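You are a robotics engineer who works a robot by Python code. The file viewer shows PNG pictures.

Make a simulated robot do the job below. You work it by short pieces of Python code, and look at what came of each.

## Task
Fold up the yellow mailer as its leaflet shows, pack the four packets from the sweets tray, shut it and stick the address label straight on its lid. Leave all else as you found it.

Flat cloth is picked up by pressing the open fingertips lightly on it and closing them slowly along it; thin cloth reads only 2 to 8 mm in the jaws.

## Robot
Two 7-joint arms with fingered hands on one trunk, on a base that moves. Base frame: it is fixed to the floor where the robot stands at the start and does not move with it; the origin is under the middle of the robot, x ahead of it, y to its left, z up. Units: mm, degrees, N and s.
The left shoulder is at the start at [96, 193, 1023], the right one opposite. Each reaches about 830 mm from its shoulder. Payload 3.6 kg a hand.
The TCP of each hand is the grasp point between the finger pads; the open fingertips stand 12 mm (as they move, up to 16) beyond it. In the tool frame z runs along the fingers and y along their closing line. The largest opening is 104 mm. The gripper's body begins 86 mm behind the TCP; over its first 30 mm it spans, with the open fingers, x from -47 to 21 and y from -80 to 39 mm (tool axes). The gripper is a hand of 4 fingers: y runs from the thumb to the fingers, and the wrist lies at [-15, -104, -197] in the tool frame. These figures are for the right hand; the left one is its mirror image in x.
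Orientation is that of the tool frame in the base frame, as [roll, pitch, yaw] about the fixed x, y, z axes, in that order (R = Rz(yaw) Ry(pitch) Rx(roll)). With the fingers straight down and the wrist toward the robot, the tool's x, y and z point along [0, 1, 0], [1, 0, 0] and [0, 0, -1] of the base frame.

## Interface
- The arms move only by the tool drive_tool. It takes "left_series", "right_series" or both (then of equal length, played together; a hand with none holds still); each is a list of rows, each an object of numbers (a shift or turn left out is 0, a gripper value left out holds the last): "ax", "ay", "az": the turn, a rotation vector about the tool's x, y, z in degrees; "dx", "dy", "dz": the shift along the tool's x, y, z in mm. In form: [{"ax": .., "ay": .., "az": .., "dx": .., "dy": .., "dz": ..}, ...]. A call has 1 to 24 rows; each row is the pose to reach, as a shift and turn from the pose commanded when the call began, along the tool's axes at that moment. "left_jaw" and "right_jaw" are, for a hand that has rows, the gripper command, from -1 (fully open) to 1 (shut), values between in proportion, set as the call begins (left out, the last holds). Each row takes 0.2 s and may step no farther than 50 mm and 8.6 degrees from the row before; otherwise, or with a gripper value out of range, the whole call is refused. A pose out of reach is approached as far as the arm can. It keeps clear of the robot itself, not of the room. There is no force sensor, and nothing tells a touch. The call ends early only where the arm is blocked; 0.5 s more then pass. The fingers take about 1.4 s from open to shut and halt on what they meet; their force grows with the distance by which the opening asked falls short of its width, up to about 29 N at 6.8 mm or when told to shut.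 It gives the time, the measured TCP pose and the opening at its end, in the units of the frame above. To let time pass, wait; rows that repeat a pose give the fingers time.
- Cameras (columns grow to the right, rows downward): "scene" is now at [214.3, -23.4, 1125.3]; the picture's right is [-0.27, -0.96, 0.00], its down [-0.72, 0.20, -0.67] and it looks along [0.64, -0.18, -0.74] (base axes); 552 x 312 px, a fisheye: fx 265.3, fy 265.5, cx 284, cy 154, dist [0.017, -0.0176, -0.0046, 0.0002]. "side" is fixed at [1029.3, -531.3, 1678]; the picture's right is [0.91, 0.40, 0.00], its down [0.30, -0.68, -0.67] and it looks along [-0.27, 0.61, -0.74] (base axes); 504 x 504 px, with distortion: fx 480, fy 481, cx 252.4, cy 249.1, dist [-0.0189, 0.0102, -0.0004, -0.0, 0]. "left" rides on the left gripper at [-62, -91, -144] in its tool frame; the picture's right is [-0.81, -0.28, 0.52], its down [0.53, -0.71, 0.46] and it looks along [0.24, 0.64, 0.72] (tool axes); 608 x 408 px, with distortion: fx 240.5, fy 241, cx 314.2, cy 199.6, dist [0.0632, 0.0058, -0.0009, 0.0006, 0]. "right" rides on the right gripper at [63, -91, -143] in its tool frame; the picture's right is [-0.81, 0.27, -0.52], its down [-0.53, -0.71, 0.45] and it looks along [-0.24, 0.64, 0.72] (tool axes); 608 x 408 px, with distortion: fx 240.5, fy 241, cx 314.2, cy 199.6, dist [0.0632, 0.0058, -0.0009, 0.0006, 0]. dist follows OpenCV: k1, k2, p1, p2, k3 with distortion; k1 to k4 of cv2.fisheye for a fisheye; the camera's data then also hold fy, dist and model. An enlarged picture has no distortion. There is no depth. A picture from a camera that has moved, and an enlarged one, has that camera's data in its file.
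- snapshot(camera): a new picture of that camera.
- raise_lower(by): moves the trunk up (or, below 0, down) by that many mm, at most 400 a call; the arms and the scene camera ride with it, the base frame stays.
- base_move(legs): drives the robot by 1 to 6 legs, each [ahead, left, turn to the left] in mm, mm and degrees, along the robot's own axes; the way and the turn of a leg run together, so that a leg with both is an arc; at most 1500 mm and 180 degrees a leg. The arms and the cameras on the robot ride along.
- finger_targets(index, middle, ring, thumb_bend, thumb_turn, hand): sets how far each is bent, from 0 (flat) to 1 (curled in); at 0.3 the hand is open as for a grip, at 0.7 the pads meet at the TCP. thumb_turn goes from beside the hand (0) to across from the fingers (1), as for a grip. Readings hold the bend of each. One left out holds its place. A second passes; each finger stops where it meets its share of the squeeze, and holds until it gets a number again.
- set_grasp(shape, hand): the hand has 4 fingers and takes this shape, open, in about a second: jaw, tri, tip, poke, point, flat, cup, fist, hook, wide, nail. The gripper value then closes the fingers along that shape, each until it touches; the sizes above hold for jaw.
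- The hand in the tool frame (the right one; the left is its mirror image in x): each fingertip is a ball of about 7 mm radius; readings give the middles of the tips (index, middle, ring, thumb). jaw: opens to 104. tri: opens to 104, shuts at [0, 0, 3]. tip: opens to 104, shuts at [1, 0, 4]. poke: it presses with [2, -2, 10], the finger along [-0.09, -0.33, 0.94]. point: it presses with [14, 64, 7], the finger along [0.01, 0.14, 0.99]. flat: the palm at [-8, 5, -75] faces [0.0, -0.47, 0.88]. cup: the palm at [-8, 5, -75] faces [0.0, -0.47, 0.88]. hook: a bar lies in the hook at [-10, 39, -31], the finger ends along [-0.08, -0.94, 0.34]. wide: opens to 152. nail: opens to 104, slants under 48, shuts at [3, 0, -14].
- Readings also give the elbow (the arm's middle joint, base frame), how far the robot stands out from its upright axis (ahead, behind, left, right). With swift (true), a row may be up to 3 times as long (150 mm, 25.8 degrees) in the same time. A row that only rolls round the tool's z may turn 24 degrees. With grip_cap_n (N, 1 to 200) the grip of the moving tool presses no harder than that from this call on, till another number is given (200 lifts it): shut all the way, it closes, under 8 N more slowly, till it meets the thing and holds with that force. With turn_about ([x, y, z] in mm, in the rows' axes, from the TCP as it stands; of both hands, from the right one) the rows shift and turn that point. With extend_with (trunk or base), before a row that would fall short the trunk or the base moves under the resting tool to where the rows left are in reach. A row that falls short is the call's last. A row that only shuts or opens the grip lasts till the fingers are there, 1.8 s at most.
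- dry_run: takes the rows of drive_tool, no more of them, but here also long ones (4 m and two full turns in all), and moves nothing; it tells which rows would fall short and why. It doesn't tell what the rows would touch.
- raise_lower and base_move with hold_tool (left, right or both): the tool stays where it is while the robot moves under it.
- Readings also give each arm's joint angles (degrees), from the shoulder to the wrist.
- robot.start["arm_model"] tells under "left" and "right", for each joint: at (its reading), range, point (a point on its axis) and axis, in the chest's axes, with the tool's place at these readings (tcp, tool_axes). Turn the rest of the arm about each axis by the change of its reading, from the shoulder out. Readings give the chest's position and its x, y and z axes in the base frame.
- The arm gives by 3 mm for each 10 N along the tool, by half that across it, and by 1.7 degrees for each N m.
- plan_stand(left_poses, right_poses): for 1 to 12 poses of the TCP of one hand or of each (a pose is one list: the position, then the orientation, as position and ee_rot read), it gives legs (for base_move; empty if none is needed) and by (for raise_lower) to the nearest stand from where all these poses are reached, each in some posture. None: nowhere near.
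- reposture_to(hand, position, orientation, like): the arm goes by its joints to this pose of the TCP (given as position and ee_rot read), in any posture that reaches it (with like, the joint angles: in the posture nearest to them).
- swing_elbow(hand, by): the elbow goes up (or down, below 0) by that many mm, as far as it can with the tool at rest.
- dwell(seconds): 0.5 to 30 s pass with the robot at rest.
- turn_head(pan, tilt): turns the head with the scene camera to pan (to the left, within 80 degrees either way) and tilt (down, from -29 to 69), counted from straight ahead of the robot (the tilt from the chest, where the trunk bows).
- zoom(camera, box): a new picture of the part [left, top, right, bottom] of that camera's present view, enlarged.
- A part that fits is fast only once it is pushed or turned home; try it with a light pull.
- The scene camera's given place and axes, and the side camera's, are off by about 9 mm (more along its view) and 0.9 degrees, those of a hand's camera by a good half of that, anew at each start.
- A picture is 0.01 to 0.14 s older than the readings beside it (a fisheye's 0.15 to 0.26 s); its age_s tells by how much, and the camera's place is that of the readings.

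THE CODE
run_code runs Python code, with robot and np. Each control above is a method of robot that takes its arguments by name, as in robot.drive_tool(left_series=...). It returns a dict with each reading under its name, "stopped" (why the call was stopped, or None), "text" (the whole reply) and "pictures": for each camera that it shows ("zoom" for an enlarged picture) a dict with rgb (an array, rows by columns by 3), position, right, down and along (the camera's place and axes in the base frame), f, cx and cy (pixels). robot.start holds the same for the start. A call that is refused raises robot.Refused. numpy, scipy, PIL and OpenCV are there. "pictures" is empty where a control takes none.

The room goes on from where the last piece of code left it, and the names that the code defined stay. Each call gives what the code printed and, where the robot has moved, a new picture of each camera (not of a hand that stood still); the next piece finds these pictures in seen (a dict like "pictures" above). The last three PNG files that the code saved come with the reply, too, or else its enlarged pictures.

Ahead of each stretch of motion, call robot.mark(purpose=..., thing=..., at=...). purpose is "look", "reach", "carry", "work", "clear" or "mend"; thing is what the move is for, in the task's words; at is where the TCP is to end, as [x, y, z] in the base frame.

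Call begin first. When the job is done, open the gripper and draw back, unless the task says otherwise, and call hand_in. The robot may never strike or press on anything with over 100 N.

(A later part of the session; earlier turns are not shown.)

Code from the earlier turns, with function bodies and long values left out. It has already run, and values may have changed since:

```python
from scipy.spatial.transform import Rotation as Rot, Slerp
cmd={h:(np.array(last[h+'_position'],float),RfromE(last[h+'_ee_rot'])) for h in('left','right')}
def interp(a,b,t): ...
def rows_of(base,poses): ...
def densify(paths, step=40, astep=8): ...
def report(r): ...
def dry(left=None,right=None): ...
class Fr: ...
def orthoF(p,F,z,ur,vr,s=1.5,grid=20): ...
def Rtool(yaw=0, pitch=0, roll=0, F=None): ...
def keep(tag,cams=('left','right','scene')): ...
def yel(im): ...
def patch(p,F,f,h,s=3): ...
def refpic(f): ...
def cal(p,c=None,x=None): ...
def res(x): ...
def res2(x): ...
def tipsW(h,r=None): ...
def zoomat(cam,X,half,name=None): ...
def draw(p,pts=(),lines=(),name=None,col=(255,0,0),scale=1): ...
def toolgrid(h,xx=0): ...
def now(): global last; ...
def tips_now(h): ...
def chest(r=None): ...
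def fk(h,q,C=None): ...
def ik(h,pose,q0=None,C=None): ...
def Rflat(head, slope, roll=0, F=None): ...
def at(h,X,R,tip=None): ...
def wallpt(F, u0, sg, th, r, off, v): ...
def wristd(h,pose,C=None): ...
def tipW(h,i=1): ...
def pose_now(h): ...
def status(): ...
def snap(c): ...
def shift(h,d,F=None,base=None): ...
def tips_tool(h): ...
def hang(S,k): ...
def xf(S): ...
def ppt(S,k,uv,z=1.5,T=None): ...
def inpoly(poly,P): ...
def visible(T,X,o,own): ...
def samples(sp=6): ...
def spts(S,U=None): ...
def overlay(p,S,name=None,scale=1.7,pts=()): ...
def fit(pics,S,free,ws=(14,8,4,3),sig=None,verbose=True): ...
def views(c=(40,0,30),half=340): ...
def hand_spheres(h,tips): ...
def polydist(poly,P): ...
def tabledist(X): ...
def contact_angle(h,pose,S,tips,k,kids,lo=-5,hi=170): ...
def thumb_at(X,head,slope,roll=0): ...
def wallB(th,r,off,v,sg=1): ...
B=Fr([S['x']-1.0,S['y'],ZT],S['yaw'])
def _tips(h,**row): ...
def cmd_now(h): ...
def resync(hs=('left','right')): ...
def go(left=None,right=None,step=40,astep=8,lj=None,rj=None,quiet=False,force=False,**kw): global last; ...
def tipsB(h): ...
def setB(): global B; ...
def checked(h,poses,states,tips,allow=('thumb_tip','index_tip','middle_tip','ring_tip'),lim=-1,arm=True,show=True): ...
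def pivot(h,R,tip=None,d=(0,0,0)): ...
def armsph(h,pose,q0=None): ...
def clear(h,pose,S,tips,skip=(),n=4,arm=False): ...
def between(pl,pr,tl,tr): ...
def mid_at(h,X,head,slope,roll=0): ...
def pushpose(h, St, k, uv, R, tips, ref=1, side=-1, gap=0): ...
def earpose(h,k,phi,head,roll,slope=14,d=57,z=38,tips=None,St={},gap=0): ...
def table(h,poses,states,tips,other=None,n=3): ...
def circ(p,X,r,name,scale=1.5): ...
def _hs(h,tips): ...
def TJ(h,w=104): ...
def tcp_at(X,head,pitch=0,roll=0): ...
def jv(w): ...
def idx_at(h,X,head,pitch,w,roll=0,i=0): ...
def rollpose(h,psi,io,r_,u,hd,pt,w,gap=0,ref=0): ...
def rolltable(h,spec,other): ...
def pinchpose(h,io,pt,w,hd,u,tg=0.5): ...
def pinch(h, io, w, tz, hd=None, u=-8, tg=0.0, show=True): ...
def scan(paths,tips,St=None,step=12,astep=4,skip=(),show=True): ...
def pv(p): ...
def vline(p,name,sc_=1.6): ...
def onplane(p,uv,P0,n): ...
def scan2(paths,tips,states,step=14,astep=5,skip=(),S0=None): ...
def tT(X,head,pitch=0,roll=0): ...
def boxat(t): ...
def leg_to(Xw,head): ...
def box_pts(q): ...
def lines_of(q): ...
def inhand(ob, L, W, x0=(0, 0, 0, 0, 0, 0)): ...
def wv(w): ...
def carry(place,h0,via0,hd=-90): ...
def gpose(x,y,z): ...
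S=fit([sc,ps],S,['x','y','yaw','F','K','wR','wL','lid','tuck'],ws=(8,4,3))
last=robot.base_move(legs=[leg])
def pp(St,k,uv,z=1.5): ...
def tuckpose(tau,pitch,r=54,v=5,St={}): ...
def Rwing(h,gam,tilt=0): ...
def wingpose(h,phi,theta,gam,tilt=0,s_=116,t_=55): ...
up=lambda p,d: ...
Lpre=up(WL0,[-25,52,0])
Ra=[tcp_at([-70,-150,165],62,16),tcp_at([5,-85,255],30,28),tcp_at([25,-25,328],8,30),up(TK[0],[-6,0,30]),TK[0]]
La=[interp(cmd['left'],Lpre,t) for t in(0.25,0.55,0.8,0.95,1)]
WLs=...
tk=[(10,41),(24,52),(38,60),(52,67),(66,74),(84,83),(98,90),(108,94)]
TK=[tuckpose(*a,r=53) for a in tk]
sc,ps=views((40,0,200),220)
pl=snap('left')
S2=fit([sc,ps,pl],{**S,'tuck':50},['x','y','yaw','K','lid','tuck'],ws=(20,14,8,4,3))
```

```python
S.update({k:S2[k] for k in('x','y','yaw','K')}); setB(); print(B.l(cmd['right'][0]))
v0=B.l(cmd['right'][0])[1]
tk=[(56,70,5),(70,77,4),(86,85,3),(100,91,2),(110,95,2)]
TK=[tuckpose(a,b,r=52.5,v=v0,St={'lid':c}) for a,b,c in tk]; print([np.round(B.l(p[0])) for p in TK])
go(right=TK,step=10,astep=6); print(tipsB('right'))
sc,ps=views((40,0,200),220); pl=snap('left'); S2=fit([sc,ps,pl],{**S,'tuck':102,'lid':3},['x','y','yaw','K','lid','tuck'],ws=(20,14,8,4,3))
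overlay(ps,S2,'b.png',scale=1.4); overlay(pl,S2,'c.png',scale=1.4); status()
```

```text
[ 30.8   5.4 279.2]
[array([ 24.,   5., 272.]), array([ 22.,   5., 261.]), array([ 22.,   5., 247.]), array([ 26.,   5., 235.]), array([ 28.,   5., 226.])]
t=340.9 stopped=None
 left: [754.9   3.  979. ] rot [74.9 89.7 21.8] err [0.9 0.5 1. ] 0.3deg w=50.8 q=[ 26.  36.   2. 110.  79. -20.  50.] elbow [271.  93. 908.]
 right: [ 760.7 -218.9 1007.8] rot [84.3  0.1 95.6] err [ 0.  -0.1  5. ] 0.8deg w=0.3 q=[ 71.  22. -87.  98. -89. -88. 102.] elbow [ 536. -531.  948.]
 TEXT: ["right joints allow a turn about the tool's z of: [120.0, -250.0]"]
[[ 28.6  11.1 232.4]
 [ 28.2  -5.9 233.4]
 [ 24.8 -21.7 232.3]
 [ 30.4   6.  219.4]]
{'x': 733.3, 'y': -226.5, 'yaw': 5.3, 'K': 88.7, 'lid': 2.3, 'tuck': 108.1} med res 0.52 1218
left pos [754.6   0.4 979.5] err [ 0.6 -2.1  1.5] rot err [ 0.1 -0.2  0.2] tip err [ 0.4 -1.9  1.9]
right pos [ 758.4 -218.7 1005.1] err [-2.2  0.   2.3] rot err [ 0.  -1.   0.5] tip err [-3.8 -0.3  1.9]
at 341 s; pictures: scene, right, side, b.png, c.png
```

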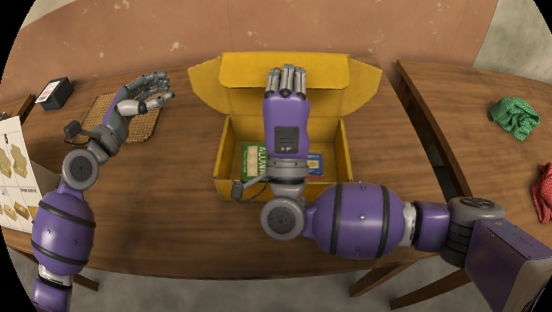

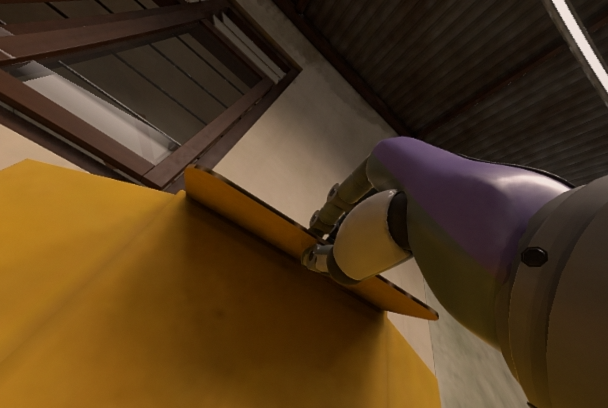

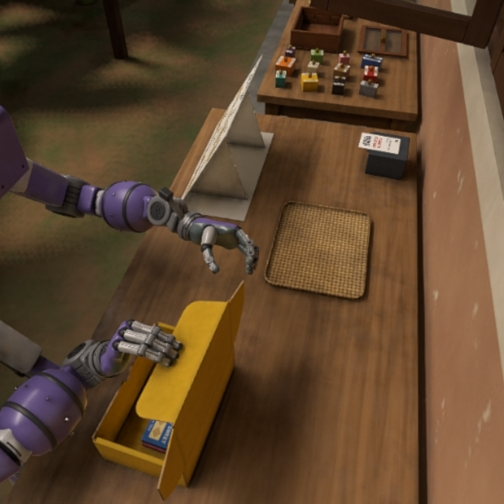

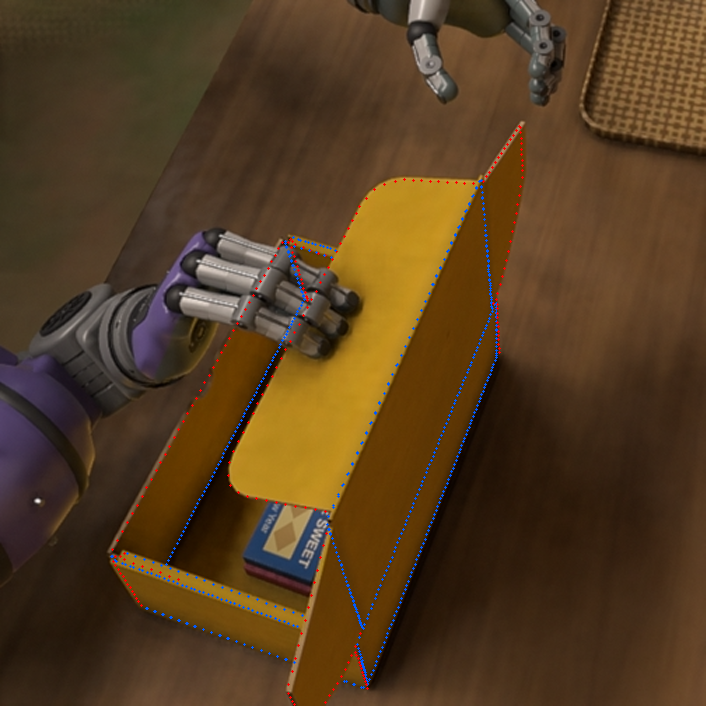

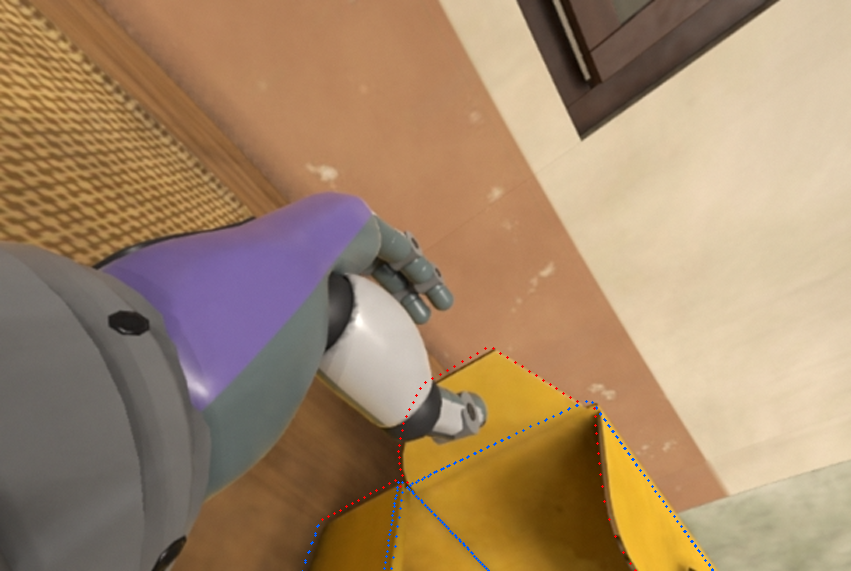

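```python
S.update(lid=1,tuck=68)
WR0=wingpose('right',S['wR'],1,30); Rpre=up(WR0,[-25,-52,0])
a1=tuckpose(92,88,r=53,v=v0,St={'lid':2}); a2=tcp_at([-22,0,262],2,86)
mid=interp(a2,Rpre,0.5); mid=(B.w([-28,-135,238]),mid[1])
path=[a1,a2,mid,Rpre]
w=scan2({'right':path},{'right':TJ('right',54)},[dict(tuck=72),{},{},{}],S0={**S,'tuck':72}); dry(right=path)
robot.mark(purpose='clear',thing='tuck flap of the mailer',at=list(a2[0]))
go(right=[a1],rj=jv(56),step=5,quiet=True)
go(right=[a2],step=22,quiet=True)
robot.mark(purpose='reach',thing='wings of the lid',at=list(Rpre[0]))
go(right=[mid,Rpre],rj=jv(50),step=40)
sc,ps=views((40,0,160),260); S2=fit([sc,ps],S,['x','y','yaw','K','lid','tuck','wL','wR'],ws=(20,14,8,4,3))
overlay(sc,S2,'a.png',scale=1.4); overlay(ps,S2,'b.png',scale=1.4); status()
```

```text
0 r [ 257. -147.  242.] [(-5.2, 'tuck', 'index'), (40.0, 'F', 'cam'), (41.8, 'lid', 'thumb_tip'), (51.3, 'eFR', 'forearm')] 401
1 r [ 210. -148.  262.] [(5.8, 'tuck', 'index_tip'), (57.7, 'lid', 'thumb_tip'), (70.4, 'F', 'forearm'), (71.4, 'eFR', 'forearm')] 348
2 r [ 192. -282.  238.] [(7.4, 'tuck', 'middle_tip'), (80.3, 'lid', 'middle_tip'), (81.8, 'wR', 'middle_tip'), (104.4, 'F', 'forearm')] 262
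3 r [ 274. -380.  201.] [(25.1, 'wR', 'middle_tip'), (41.3, 'tuck', 'index_tip'), (73.9, 'lid', 'index_tip'), (113.8, 'pR', 'thumb_tip')] 390
every row is in reach
right fingertips at the last pose, as now bent (base frame): [[821.0, -444.0, 984.0], [822.0, -445.0, 966.0], [819.0, -448.0, 951.0], [809.0, -439.0, 978.0]]
t=347.2 stopped=None
 left: [755.9   2.9 978.2] rot [74.9 89.7 21.8] err [1.9 0.4 0.2] 0.3deg w=50.8 q=[ 26.  36.   2. 110.  79. -20.  50.] elbow [271.  93. 908.]
 right: [ 817.6 -445.7  977.2] rot [-169.5  -89.9   55.1] err [ 1.8 -0.4 -0.8] 0.3deg w=50.2 q=[ 30.  55. -16. 110. -31.  -4. 174.] elbow [ 384. -718.  980.]
 TEXT: ["right joints allow a turn about the tool's z of: [40.0, -360.0]"]
{'x': 733.0, 'y': -226.3, 'yaw': 5.4, 'K': 89.0, 'lid': 1.4, 'tuck': 71.8, 'wL': -1.3, 'wR': -6.3} med res 0.5 1224
left pos [754.9   0.4 979.3] err [ 0.9 -2.1  1.3] rot err [ 0.1 -0.1  0.2] tip err [ 0.7 -1.9  1.7]
right pos [ 815.9 -446.3  975.8] err [ 0.1 -1.1 -2.1] rot err [0.2 0.1 0.1] tip err [ 0.2 -0.9 -2.5]
at 347 s; pictures: scene, right, side, a.png, b.png
```

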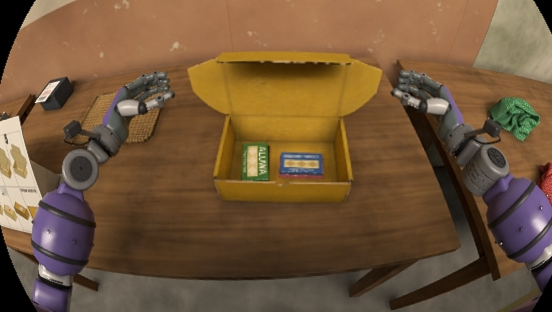

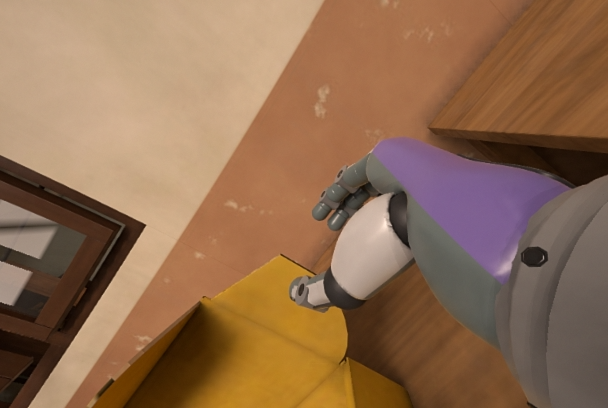

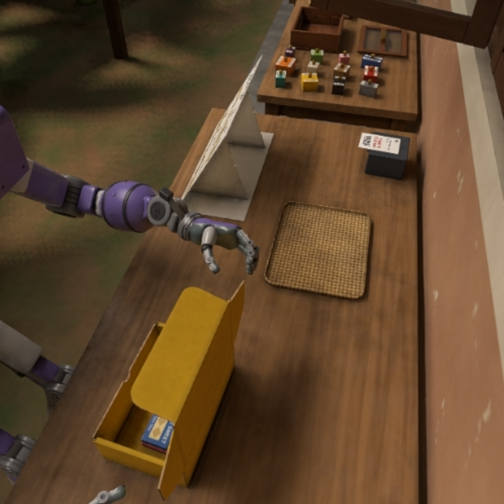

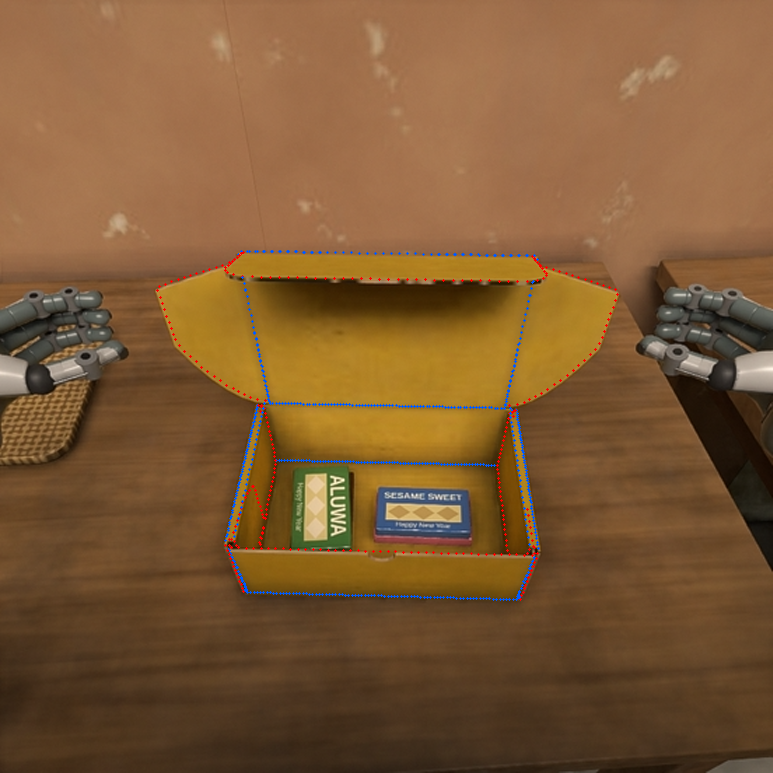

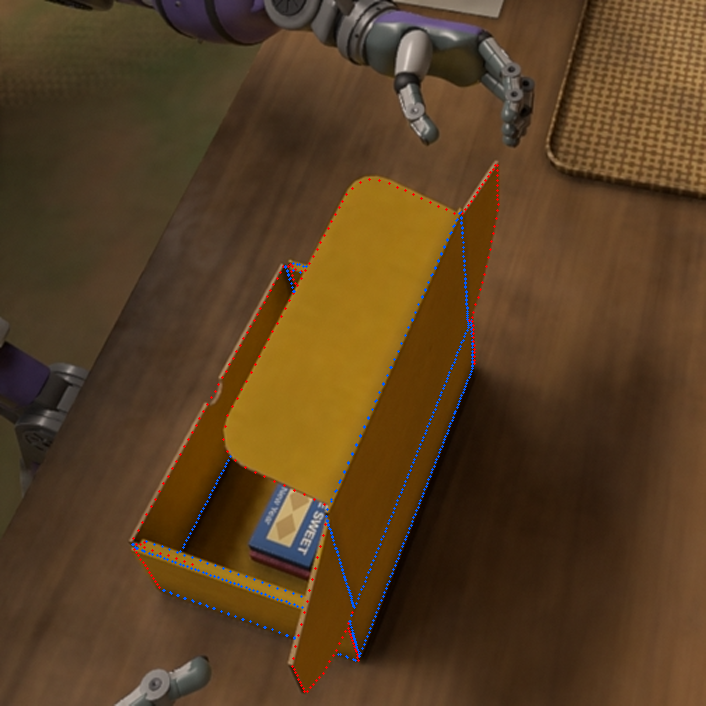

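```python
S.update(S2); setB()
W0={h:wingpose(h,S['wL' if h=='left' else 'wR'],S['lid'],36,t_=54) for h in('left','right')}
run=((14,2,50),(30,2,56),(50,2,62),(74,2,69),(98,2,74),(98,22,74),(96,45,74))
RUN={h:[wingpose(h,phi,th,gam,t_=54) for phi,th,gam in run] for h in W0}
print(scan2({h:[W0[h]] for h in W0},{h:TJ(h,50) for h in W0},[{}]))
dry([W0['left']]+RUN['left'],[W0['right']]+RUN['right'])
robot.mark(purpose='reach',thing='wings of the lid',at=list(W0['right'][0]))
go(left=[W0['left']],right=[W0['right']],step=16,quiet=True)
go(left=[W0['left']],right=[W0['right']],lj=1,rj=1,grip_cap_n=15); print(tipsB('left'),tipsB('right'))
sc,ps=views((40,0,160),260); S2=fit([sc,ps],S,['x','y','yaw','K','lid','tuck','wL','wR'],ws=(14,8,4,3))
overlay(sc,S2,'a.png',scale=1.4); overlay(ps,S2,'b.png',scale=1.4); status()
```

```text
0 l [328.  15. 201.] [(11.7, 'wL', 'middle_tip'), (32.0, 'lid', 'thumb_tip'), (52.7, 'tuck', 'thumb_tip'), (77.6, 'table', 'forearm')] 393
0 r [ 302. -328.  201.] [(13.3, 'wR', 'index_tip'), (29.1, 'lid', 'thumb_tip'), (51.4, 'tuck', 'thumb_tip'), (103.4, 'sR', 'ring_tip')] 381
   between (281.3, 'thumb_tip', 'thumb_tip')
{'left': 11.7, 'right': 13.3}
every row is in reach
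left fingertips at the last pose, as now bent (base frame): [[693.0, -89.0, 914.0], [693.0, -89.0, 897.0], [689.0, -87.0, 881.0], [680.0, -154.0, 908.0]]
right fingertips at the last pose, as now bent (base frame): [[720.0, -370.0, 914.0], [719.0, -369.0, 897.0], [716.0, -371.0, 881.0], [695.0, -309.0, 908.0]]
t=351.2 stopped=None
 left: [798.  -48.  978.6] rot [-146.9   89.9  164.1] err [ 0.2 -0.9  0.6] 0.4deg w=3.1 q=[ 34.  19.   1. 110.  50. -27.  64.] elbow [317.  21. 871.]
 right: [ 834.5 -387.2  977.4] rot [-47.1 -89.8 -72.8] err [-0.2  2.3 -0.6] 0.8deg w=0.0 q=[ 38.  46. -25. 113. -22. -19. 157.] elbow [ 410. -681.  945.]
 TEXT: ["left joints allow a turn about the tool's z of: [360.0, -150.0]", "right joints allow a turn about the tool's z of: [180.0, -360.0]"]
[[ 88.4 169.  207.1]
 [ 86.4 169.3 190.1]
 [ 84.4 170.5 173.1]
 [ 75.6 161.3 202.1]] [[  89.5 -168.6  205.8]
 [  88.3 -170.4  189.8]
 [  85.2 -171.1  172.8]
 [  76.1 -160.4  199.9]]
{'x': 735.6, 'y': -226.5, 'yaw': 6.6, 'K': 88.7, 'lid': -1.2, 'tuck': 83.7, 'wL': 6.8, 'wR': 13.1} med res 0.5 1119
left pos [799.1 -50.6 978.1] err [ 1.2 -3.5  0.1] rot err [ 0.1  0.2 -0.3] tip err [ 1.6 -3.9 -0.1]
right pos [ 833.6 -388.2  976.8] err [-1.1  1.2 -1.2] rot err [ 0.3 -0.   0.5] tip err [-0.5  2.  -1.5]
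at 351 s; pictures: scene, right, left, side, a.png, b.png
```

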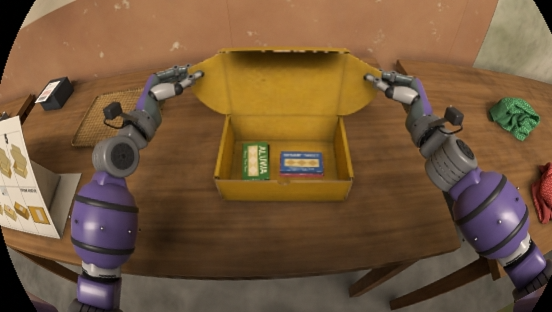

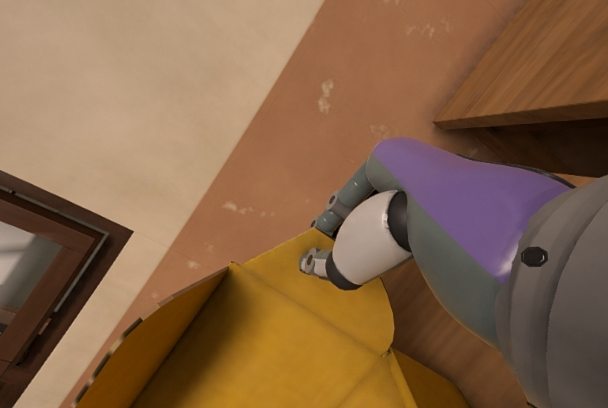

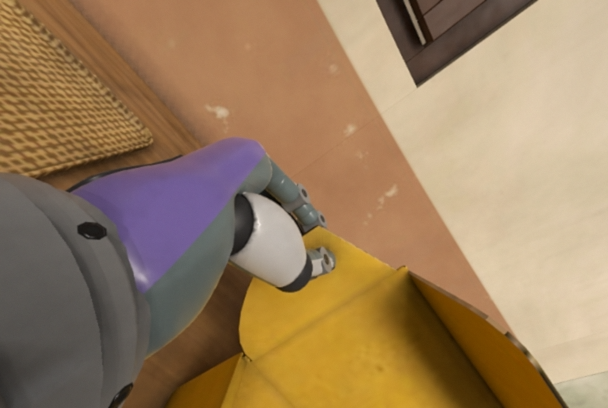

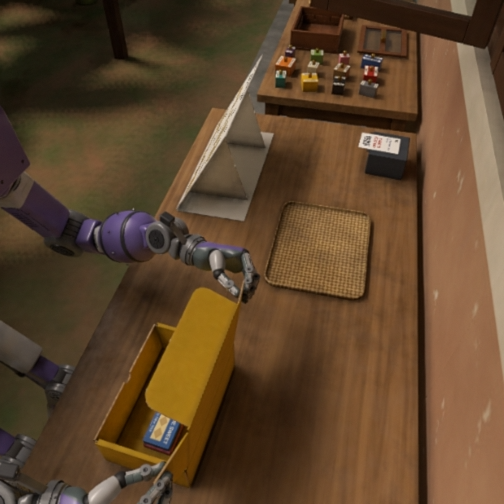

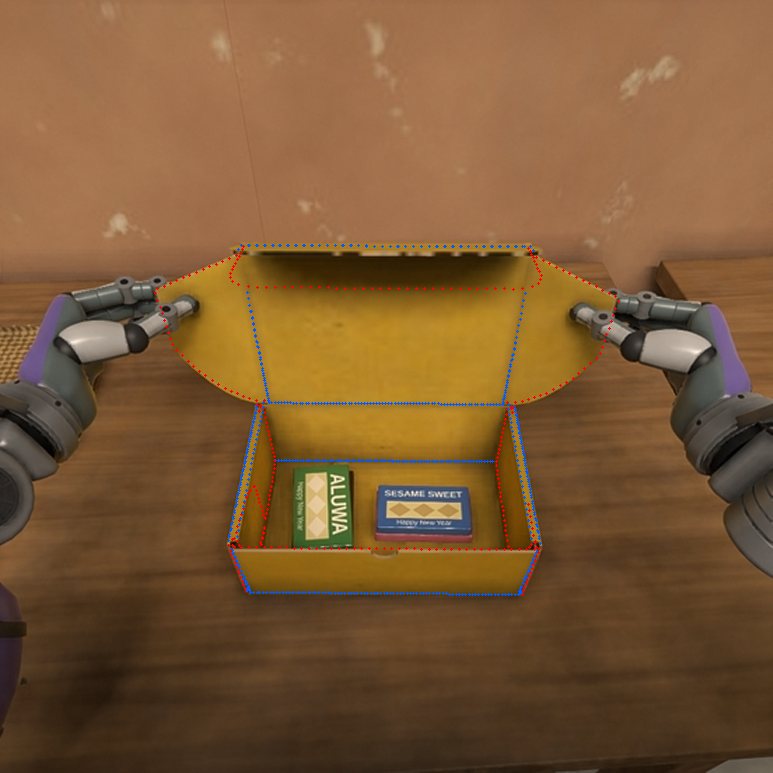

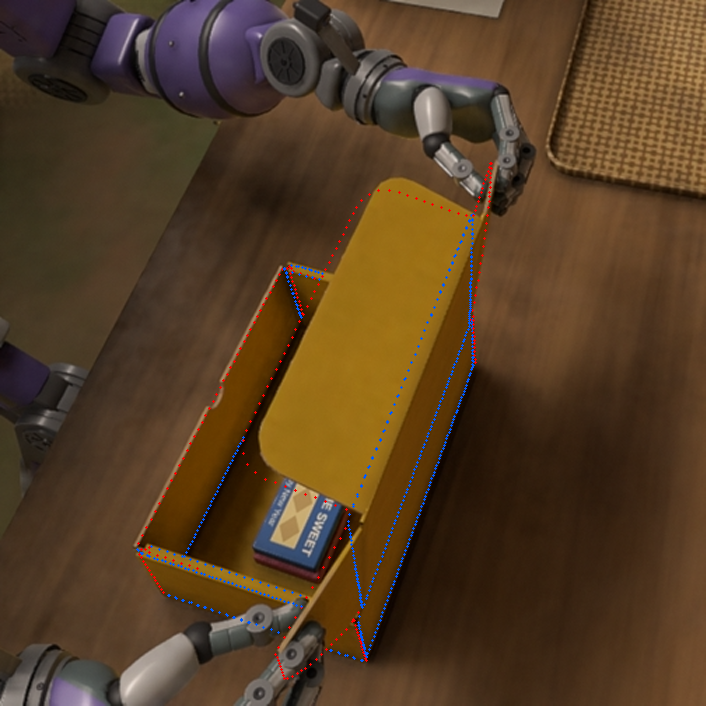

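```python
S2=fit([sc,ps],{**S2,'tuck':72,'lid':-4.5,'wL':15,'wR':18},['x','y','yaw','K','lid','wL','wR'],ws=(8,4,3))
S.update({k:S2[k] for k in('x','y','yaw','K')}); setB()
for h in W0:
    n='L' if h=='left' else 'R'; R_,t_=xf(S2)['w'+n]; P_,Rh=pose_now(h); print(h,(P_+Rh@[0,0,3.5]-t_)@R_-[164.8,115.5*(1 if h=='left' else -1),0])
run=((30,-1,50),(50,1,60),(74,2,68),(98,3,74))
RUN={h:[wingpose(h,phi,th,gam,t_=53) for phi,th,gam in run] for h in W0}
robot.mark(purpose='work',thing='wings of the lid',at=list(RUN['right'][-1][0]))
go(left=RUN['left'],right=RUN['right'],step=10,astep=6); print(tipsB('left'),tipsB('right'))
sc,ps=views((40,0,160),260); pl=snap('left'); pr=snap('right'); S2=fit([sc,ps,pl,pr],{**S,'lid':3,'wL':95,'wR':95,'tuck':72},['x','y','yaw','K','lid','wL','wR'],ws=(14,8,4,3))
overlay(sc,S2,'a.png',scale=1.4); overlay(ps,S2,'b.png',scale=1.4); status()
```

```text
{'x': 735.5, 'y': -226.5, 'yaw': 6.6, 'K': 88.5, 'lid': -4.1, 'wL': 11.8, 'wR': 19.2} med res 0.5 1248
left [115.8  49.9   0.7]
right [114.1 -55.2  -3.2]
t=355.5 stopped=None
 left: [ 745.9 -112.3  977.4] rot [120.9  89.8 112.6] err [-1.4  3.   0.9] 1.1deg w=2.2 q=[ 27.   4. -29. 122. -67. -58. 145.] elbow [294. -81. 852.]
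 right: [ 773.5 -336.4  976.5] rot [137.6 -89.7  64.2] err [ 1.1 -4.4 -0. ] 0.9deg w=0.0 q=[ 29.   8. -32. 122. -66. -63. 148.] elbow [ 354. -494.  851.]
 TEXT: ["left joints allow a turn about the tool's z of: [350.0, -80.0]", "right joints allow a turn about the tool's z of: [90.0, -350.0]"]
[[ 28.6 111.8 207.4]
 [ 27.7 112.9 190.4]
 [ 25.7 112.2 174.4]
 [ 25.3  98.  201.4]] [[  27.  -113.5  203.4]
 [  23.7 -115.1  187.4]
 [  21.8 -113.8  170.4]
 [  22.6 -100.8  197.4]]
{'x': 736.1, 'y': -224.0, 'yaw': 5.7, 'K': 88.6, 'lid': 2.4, 'wL': 100.8, 'wR': 95.8} med res 0.56 1176
left pos [ 747.5 -115.5  977.9] err [ 0.2 -0.2  1.4] rot err [0.2 0.  1.1] tip err [-1.9 -0.2  1.8]
right pos [ 770.8 -336.   975. ] err [-1.6 -4.  -1.6] rot err [-0.1  0.1 -0.9] tip err [-3.3 -4.4 -1.5]
at 356 s; pictures: scene, right, left, side, a.png, b.png
```

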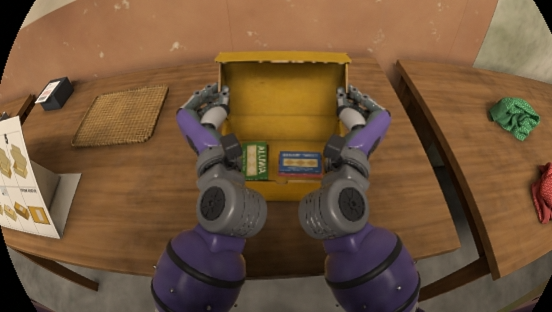

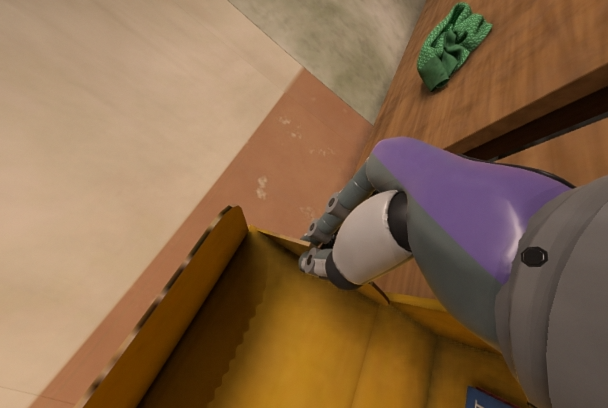

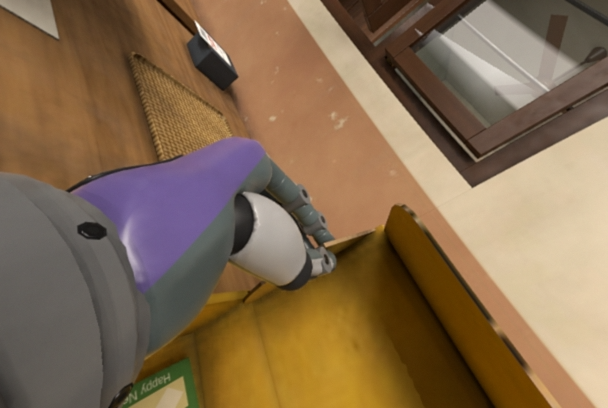

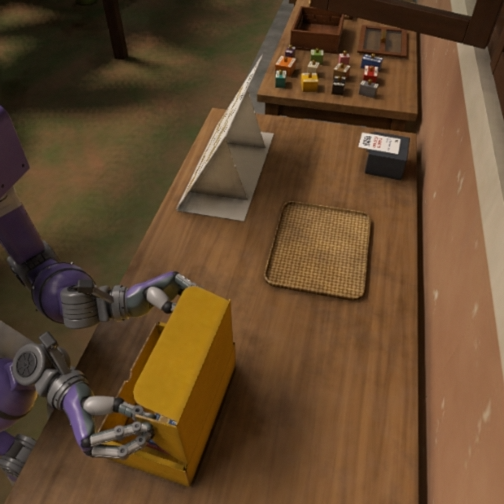

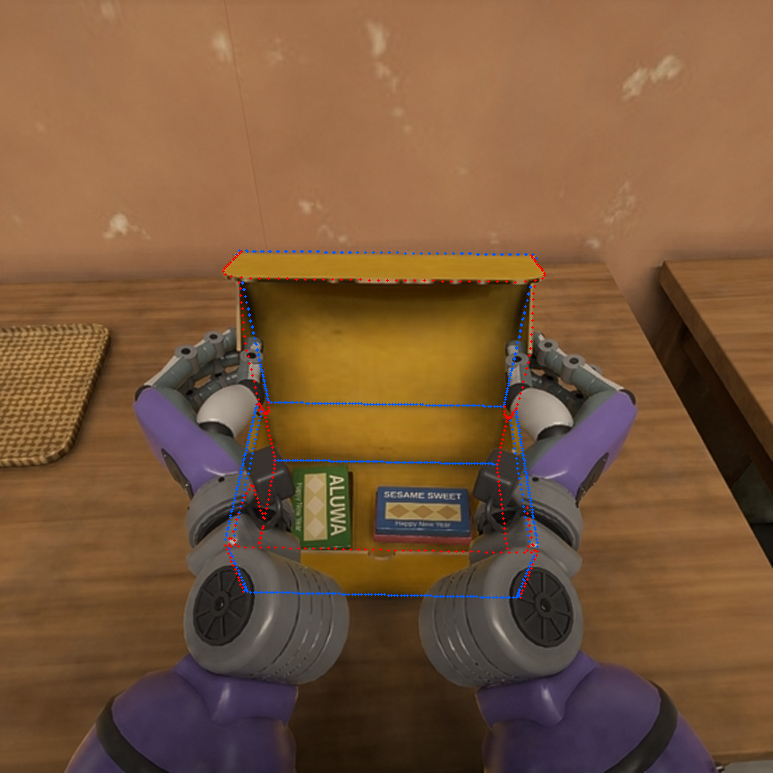

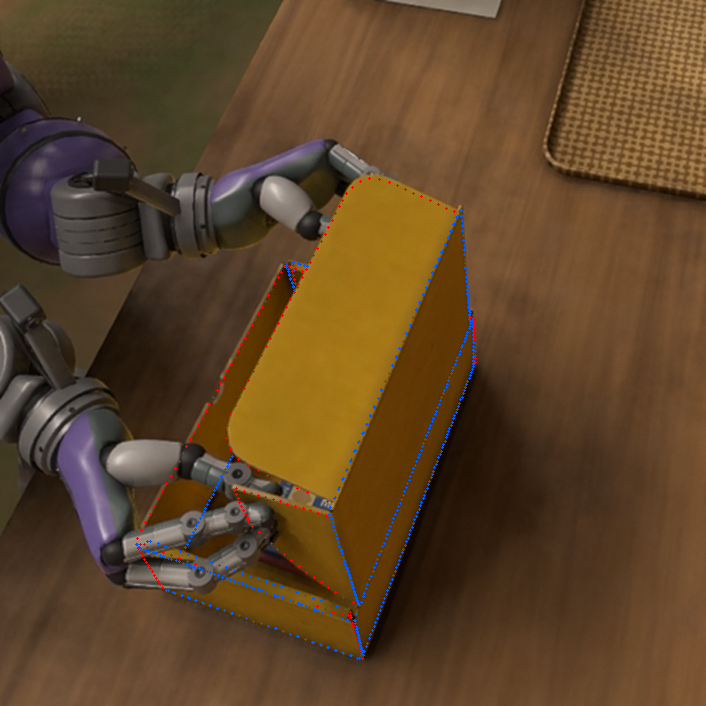

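```python
S.update(S2); setB()
Hh=pp({},'K',(164.8,0)); ax=B.w([0,1,0])-B.w([0,0,0]); print(B.l(Hh))
def rotH(X,d): return Hh+Rot.from_rotvec(-ax*np.radians(d)).as_matrix()@(X-Hh)
LW={}
for h in W0:
    P,R=cmd[h]; c=P+R@[0,0,3.5]; s=1 if h=='left' else -1; print(h,B.l(c))
    LW[h]=[(rotH(c,d)-R@[0,0,3.5]+ax*(1.5 if h=='left' else 1.5)*min(1,d/10),R) for d in(10,20,30,38,44)]
    print([np.round(B.l(p[0])) for p in LW[h]],clear(h,LW[h][-1],{**S,'lid':46.5},TJ(h,3),arm=True,n=6))
go(left=LW['left'],right=LW['right'],lj=1,rj=1,step=10,grip_cap_n=9); print(tipsB('left'),tipsB('right'))
sc,ps=views((0,0,110),220); pl=snap('left'); pr=snap('right'); S2=fit([sc,ps,pl,pr],{**S,'lid':45},['x','y','yaw','K','lid','wL','wR','tuck'],ws=(14,8,4,3))
overlay(sc,S2,'a.png',scale=1.4); overlay(ps,S2,'b.png',scale=1.4); status()
```

```text
[83.4 -0.  85. ]
left [ 25.4 106.1 199.5]
[array([  3., 109., 188.]), array([-14., 109., 173.]), array([-28., 109., 155.]), array([-36., 109., 140.]), array([-41., 109., 127.])] [(-4.2, 'wL', 'thumb'), (4.9, 'pL', 'ring'), (4.9, 'sL', 'ring'), (5.9, 'iL', 'ring_tip'), (9.0, 'eFL', 'ring_tip'), (16.8, 'tuck', 'thumb')]
right [  28.7 -110.1  199.5]
[array([   6., -110.,  188.]), array([ -10., -110.,  174.]), array([ -25., -110.,  157.]), array([ -34., -110.,  142.]), array([ -39., -110.,  129.])] [(-3.4, 'wR', 'index_tip'), (7.4, 'pR', 'ring'), (7.4, 'sR', 'ring'), (8.1, 'iR', 'ring_tip'), (11.3, 'eFR', 'ring'), (14.9, 'tuck', 'thumb')]
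t=358.6 stopped=None
 left: [ 683.  -118.5  907. ] rot [14.3 89.5  5.5] err [-1.2  1.6  2.9] 0.8deg w=2.7 q=[ 16.  12. -36. 120. -81. -60. 166.] elbow [224. -48. 855.]
 right: [ 708.2 -341.4  906.3] rot [   3.3  -89.6 -161.5] err [-0.2 -4.5 -0.1] 0.9deg w=0.0 q=[ 16.  12. -37. 120. -81. -62. 166.] elbow [ 290. -525.  856.]
 TEXT: ["left joints allow a turn about the tool's z of: [250.0, -100.0]", "right joints allow a turn about the tool's z of: [90.0, -250.0]"]
[[-36.  112.1 137.5]
 [-38.  111.3 120.5]
 [-41.  109.5 104.4]
 [-41.3  97.5 131.4]] [[ -37.2 -114.5  134.9]
 [ -40.  -114.1  116.9]
 [ -41.  -115.9  100.9]
 [ -41.6 -100.9  127.9]]
{'x': 736.4, 'y': -223.7, 'yaw': 6.3, 'K': 90.6, 'lid': 41.5, 'wL': 109.0, 'wR': 98.2, 'tuck': 70.0} med res 0.56 966
left pos [ 684.4 -121.2  908.5] err [ 0.2 -1.1  4.4] rot err [ 0.  -0.4  0.7] tip err [-1.1 -1.1  4.4]
right pos [ 706.  -340.4  905.3] err [-2.4 -3.5 -1.1] rot err [ 0.2 -0.6 -0.7] tip err [-3.5 -3.8 -1.3]
at 359 s; pictures: scene, right, left, side, a.png, b.png
```

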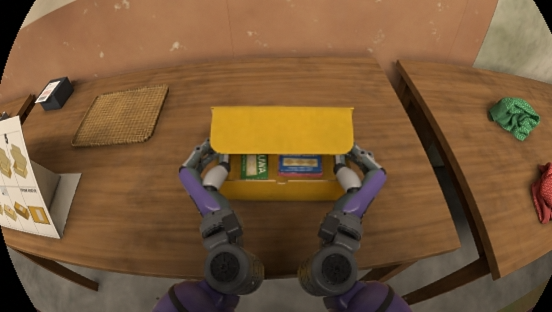

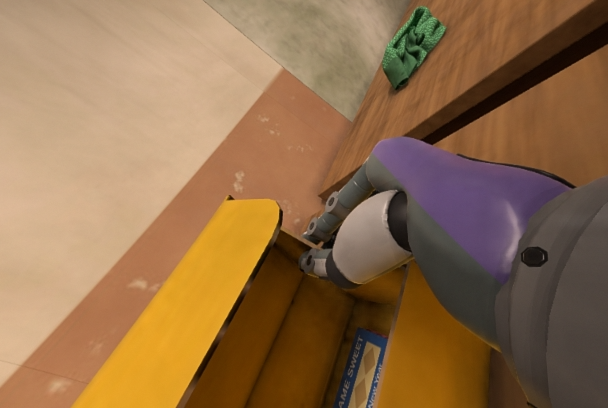

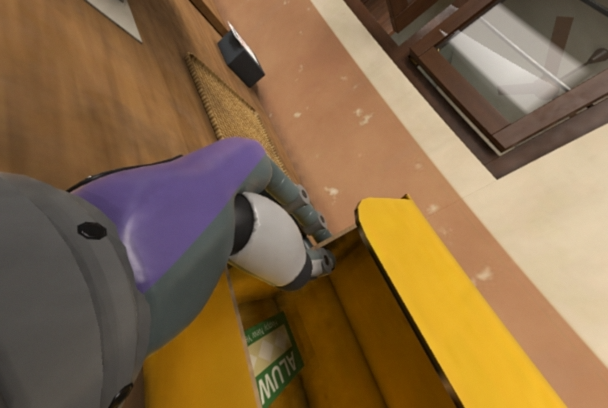

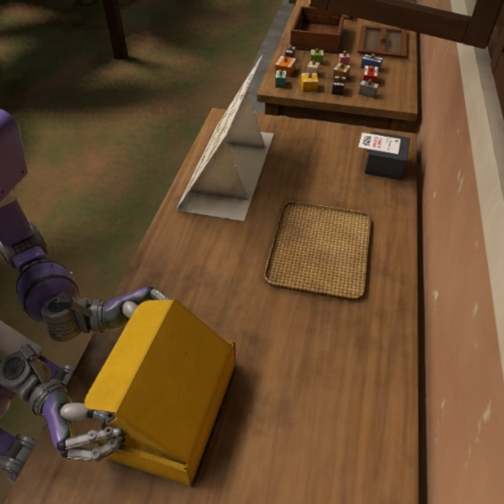

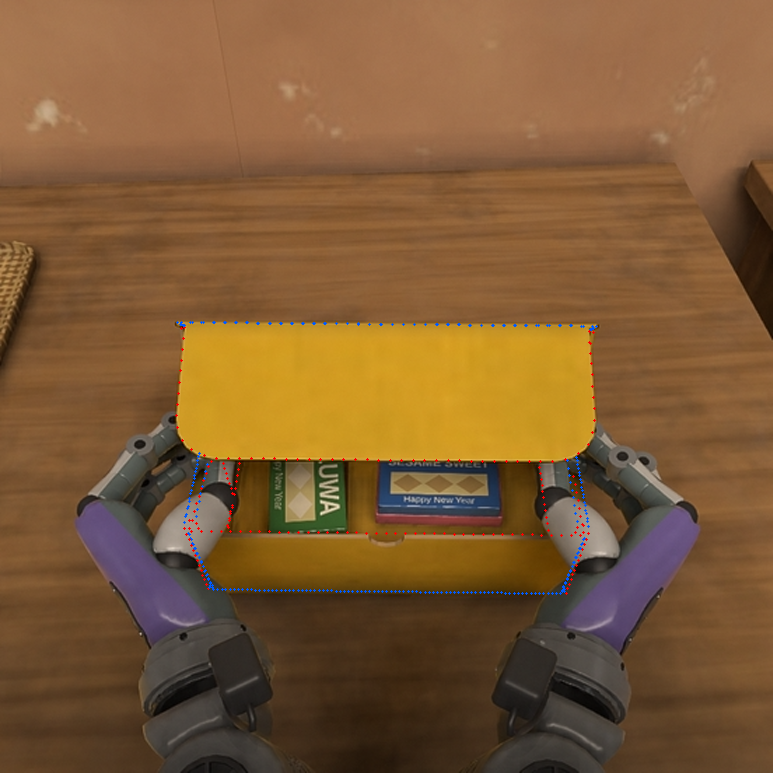

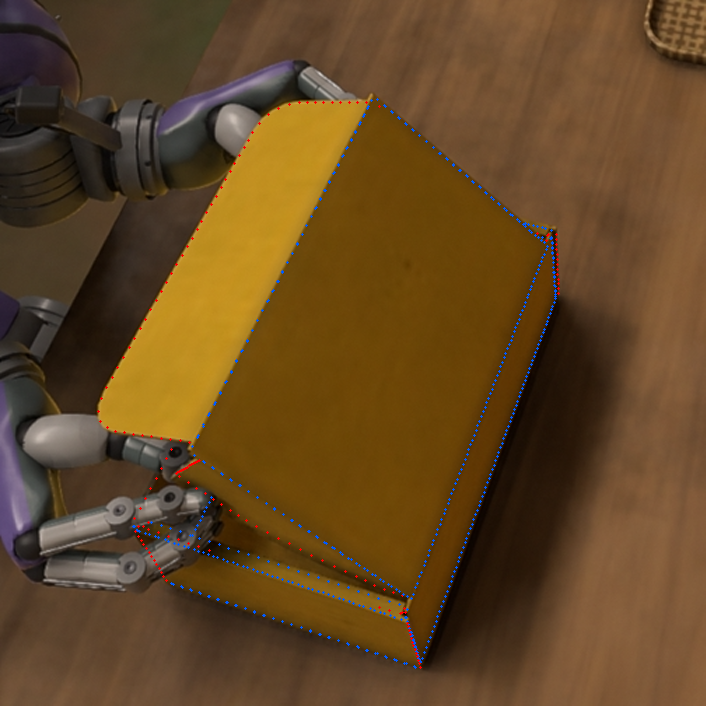

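```python
S.update({k:S2[k] for k in('x','y','yaw','K','lid','tuck')}); S.update(wL=100,wR=97); setB()
def clamp(th,tau,r,w=62,hd=12,v=-5,gt=0,gf=0,show=True):
    St={**S,'lid':th,'tuck':tau,'wL':89,'wR':89}; T=TJ('right',w); X=pp(St,'tuck',(324.6+r,v),z=-8.5-gt); Rl,tl=xf(St)['lid']; best=None
    for pt in np.arange(-30,70,0.25):
        p_=at('right',X,Rtool(hd,pt,0,B),T[3]); Y=(T[:3]@p_[1].T+p_[0]-tl)@Rl; d=(-Y[:,2]).min()-8.5-gf
        if best is None or abs(d)<best[0]: best=(abs(d),p_,pt,Y[:,0].mean()-164.8)
    if show: print((th,tau,r),'res %.1f pitch %.1f s %.0f'%(best[0],best[2],best[3]),np.round(B.l(best[1][0])),clear('right',best[1],St,T,arm=True,n=4),round(wristd('right',best[1])[1]))
    return best[1]
C0=clamp(S['lid'],70,46,gt=3)
CC=[clamp(*a) for a in((50,72,46),(55,90,47),(57,109,48),(62,109,46),(68,106,40))]
R1=up(cmd['right'],[-42,-2,2]); R2=up(cmd['right'],[-52,-62,22])
R3=interp(R2,tcp_at([-35,-170,215],45,25),0.55); R3=(B.w([-62,-200,190]),R3[1])
Rp=[R1,R2,R3,tcp_at([-30,-150,245],38,18),tcp_at([-28,-40,240],16,-6),up(C0,[0,0,18]),C0]
print(scan2({'left':[cmd['left']]*7,'right':Rp},{'left':TJ('left',3),'right':[TJ('right',34)]*2+[TJ('right',62)]*5},[{}]*7,S0={**S,'wR':89}))
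dry(right=Rp+CC)
```

```text
(np.float64(41.52526396448085), 70, 46) res 0.1 pitch -4.8 s 130 [-36.   3. 199.] [(0.9, 'lid', 'index_tip'), (3.0, 'tuck', 'thumb_tip'), (89.9, 'wL', 'index'), (92.3, 'wR', 'ring_tip')] 364
(50, 72, 46) res 0.1 pitch 5.5 s 127 [-50.   3. 178.] [(-0.0, 'tuck', 'thumb_tip'), (1.1, 'lid', 'index_tip'), (75.2, 'F', 'thumb_tip'), (90.2, 'wL', 'index_tip')] 319
(55, 90, 47) res 0.0 pitch 17.0 s 120 [-51.   2. 158.] [(-0.0, 'tuck', 'thumb_tip'), (1.0, 'lid', 'index_tip'), (47.3, 'F', 'thumb_tip'), (90.7, 'wL', 'index_tip')] 293
(57, 109, 48) res 0.0 pitch 20.8 s 105 [-41.   2. 144.] [(-0.0, 'tuck', 'thumb_tip'), (1.0, 'lid', 'index_tip'), (32.7, 'F', 'thumb_tip'), (89.6, 'wR', 'palm')] 298
(62, 109, 46) res 0.0 pitch 23.2 s 103 [-45.   2. 134.] [(-0.0, 'tuck', 'thumb_tip'), (1.0, 'lid', 'index_tip'), (20.6, 'F', 'thumb_tip'), (89.2, 'wR', 'palm')] 296
(68, 106, 40) res 0.1 pitch 23.0 s 101 [-49.   2. 124.] [(0.0, 'tuck', 'thumb_tip'), (0.9, 'lid', 'index_tip'), (9.9, 'F', 'thumb_tip'), (90.6, 'wR', 'ring_tip')] 297
0 l [203. -36. 127.] [(-7.1, 'wL', 'thumb'), (4.9, 'pL', 'ring'), (4.9, 'sL', 'ring'), (5.9, 'iL', 'ring_tip')] 353
0 r [ 146. -253.  131.] [(5.4, 'wR', 'middle_tip'), (9.4, 'pR', 'ring_tip'), (9.4, 'sR', 'ring_tip'), (12.6, 'iR', 'ring_tip')] 331
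   between (35.8, 'wrist', 'wrist')
1 l [203. -36. 127.] [(-7.1, 'wL', 'thumb'), (4.9, 'pL', 'ring'), (4.9, 'sL', 'ring'), (5.9, 'iL', 'ring_tip')] 353
1 r [ 131. -312.  151.] [(21.2, 'pR', 'ring_tip'), (21.2, 'sR', 'ring_tip'), (21.7, 'wR', 'middle_tip'), (25.1, 'eFR', 'ring_tip')] 290
   between (55.9, 'wrist', 'wrist')
2 l [203. -36. 127.] [(-7.1, 'wL', 'thumb'), (4.9, 'pL', 'ring'), (4.9, 'sL', 'ring'), (5.9, 'iL', 'ring_tip')] 353
2 r [ 160. -343.  190.] [(30.2, 'tuck', 'thumb_tip'), (39.5, 'wR', 'thumb_tip'), (58.7, 'sR', 'thumb_tip'), (58.9, 'F', 'thumb_tip')] 272
   between (118.9, 'wrist', 'wrist')
3 l [203. -36. 127.] [(-7.1, 'wL', 'thumb'), (4.9, 'pL', 'ring'), (4.9, 'sL', 'ring'), (5.9, 'iL', 'ring_tip')] 353
3 r [ 195. -295.  245.] [(40.6, 'lid', 'index_tip'), (42.8, 'tuck', 'index_tip'), (43.5, 'wR', 'index_tip'), (92.6, 'sR', 'thumb_tip')] 298
   between (239.1, 'thumb_tip', 'index_tip')
4 l [203. -36. 127.] [(-7.1, 'wL', 'thumb'), (4.9, 'pL', 'ring'), (4.9, 'sL', 'ring'), (5.9, 'iL', 'ring_tip')] 353
4 r [ 205. -186.  240.] [(32.1, 'tuck', 'thumb_tip'), (32.5, 'lid', 'index_tip'), (44.3, 'wR', 'thumb_tip'), (136.6, 'wL', 'index_tip')] 363
   between (150.2, 'thumb_tip', 'index_tip')
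5 l [203. -36. 127.] [(-7.1, 'wL', 'thumb'), (4.9, 'pL', 'ring'), (4.9, 'sL', 'ring'), (5.9, 'iL', 'ring_tip')] 353
5 r [ 200. -142.  217.] [(13.0, 'lid', 'index_tip'), (17.4, 'tuck', 'index_tip'), (74.6, 'wR', 'ring_tip'), (92.1, 'wL', 'index_tip')] 365
   between (105.3, 'thumb_tip', 'index_tip')
6 l [203. -36. 127.] [(-7.1, 'wL', 'thumb'), (4.9, 'pL', 'ring'), (4.9, 'sL', 'ring'), (5.9, 'iL', 'ring_tip')] 353
6 r [ 200. -142.  199.] [(0.9, 'lid', 'index_tip'), (3.0, 'tuck', 'thumb_tip'), (89.9, 'wL', 'index'), (92.3, 'wR', 'ring_tip')] 364
   between (94.2, 'thumb_tip', 'index_tip')
{'left': -7.1, 'right': 0.9}
every row is in reach
right fingertips at the last pose, as now bent (base frame): [[690.0, -219.0, 898.0], [694.0, -237.0, 900.0], [699.0, -252.0, 903.0], [679.0, -230.0, 893.0]]
at 359 s; pictures: scene, side
```

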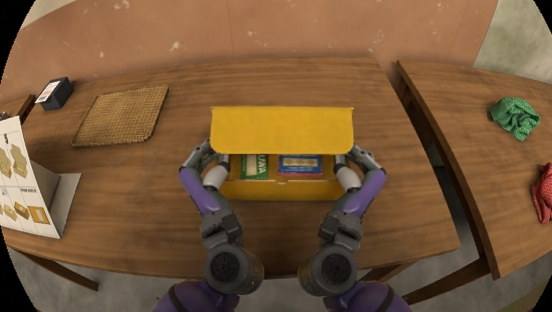

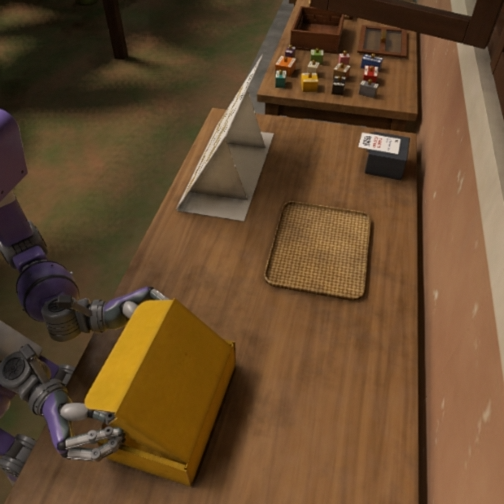

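```python
robot.mark(purpose='work',thing='wings of the lid',at=list(cmd['right'][0]))
go(left=[up(cmd['left'],[0,8,-1])],right=[up(cmd['right'],[0,-2,-1])],step=5,quiet=True)
robot.mark(purpose='reach',thing='lid of the mailer',at=list(C0[0]))
go(right=[cmd['right']],rj=jv(32),quiet=True)
go(right=Rp[:2],step=[16,30],quiet=True)
go(right=Rp[2:6],rj=jv(62),step=[36,40,40,26],quiet=True)
sc,ps=views((0,0,110),220); pl=snap('left'); S2=fit([sc,ps,pl],{**S,'wR':89,'wL':93},['x','y','yaw','K','lid','tuck','wR'],ws=(14,8,4,3))
overlay(sc,S2,'a.png',scale=1.4); overlay(ps,S2,'b.png',scale=1.4); status(); print(last['right_joint angles'])
```

```text
{'x': 737.6, 'y': -222.7, 'yaw': 6.4, 'K': 91.2, 'lid': 43.1, 'tuck': 70.0, 'wR': 87.3} med res 0.55 871
left pos [ 684.5 -113.4  903.5] err [ 1.2 -1.3  0.4] rot err [-0.1  0.   0.2] tip err [ 0.8 -1.3  0.1]
right pos [ 698.4 -222.4  996.1] err [-2.   2.1  1.7] rot err [ 0.3  0.2 -0.1] tip err [-1.9  1.9  1.5]
[100.8, 22.7, -63.7, 116.4, 50.8, -103.8, 66.7]
at 368 s; pictures: scene, right, left, side, a.png, b.png
```

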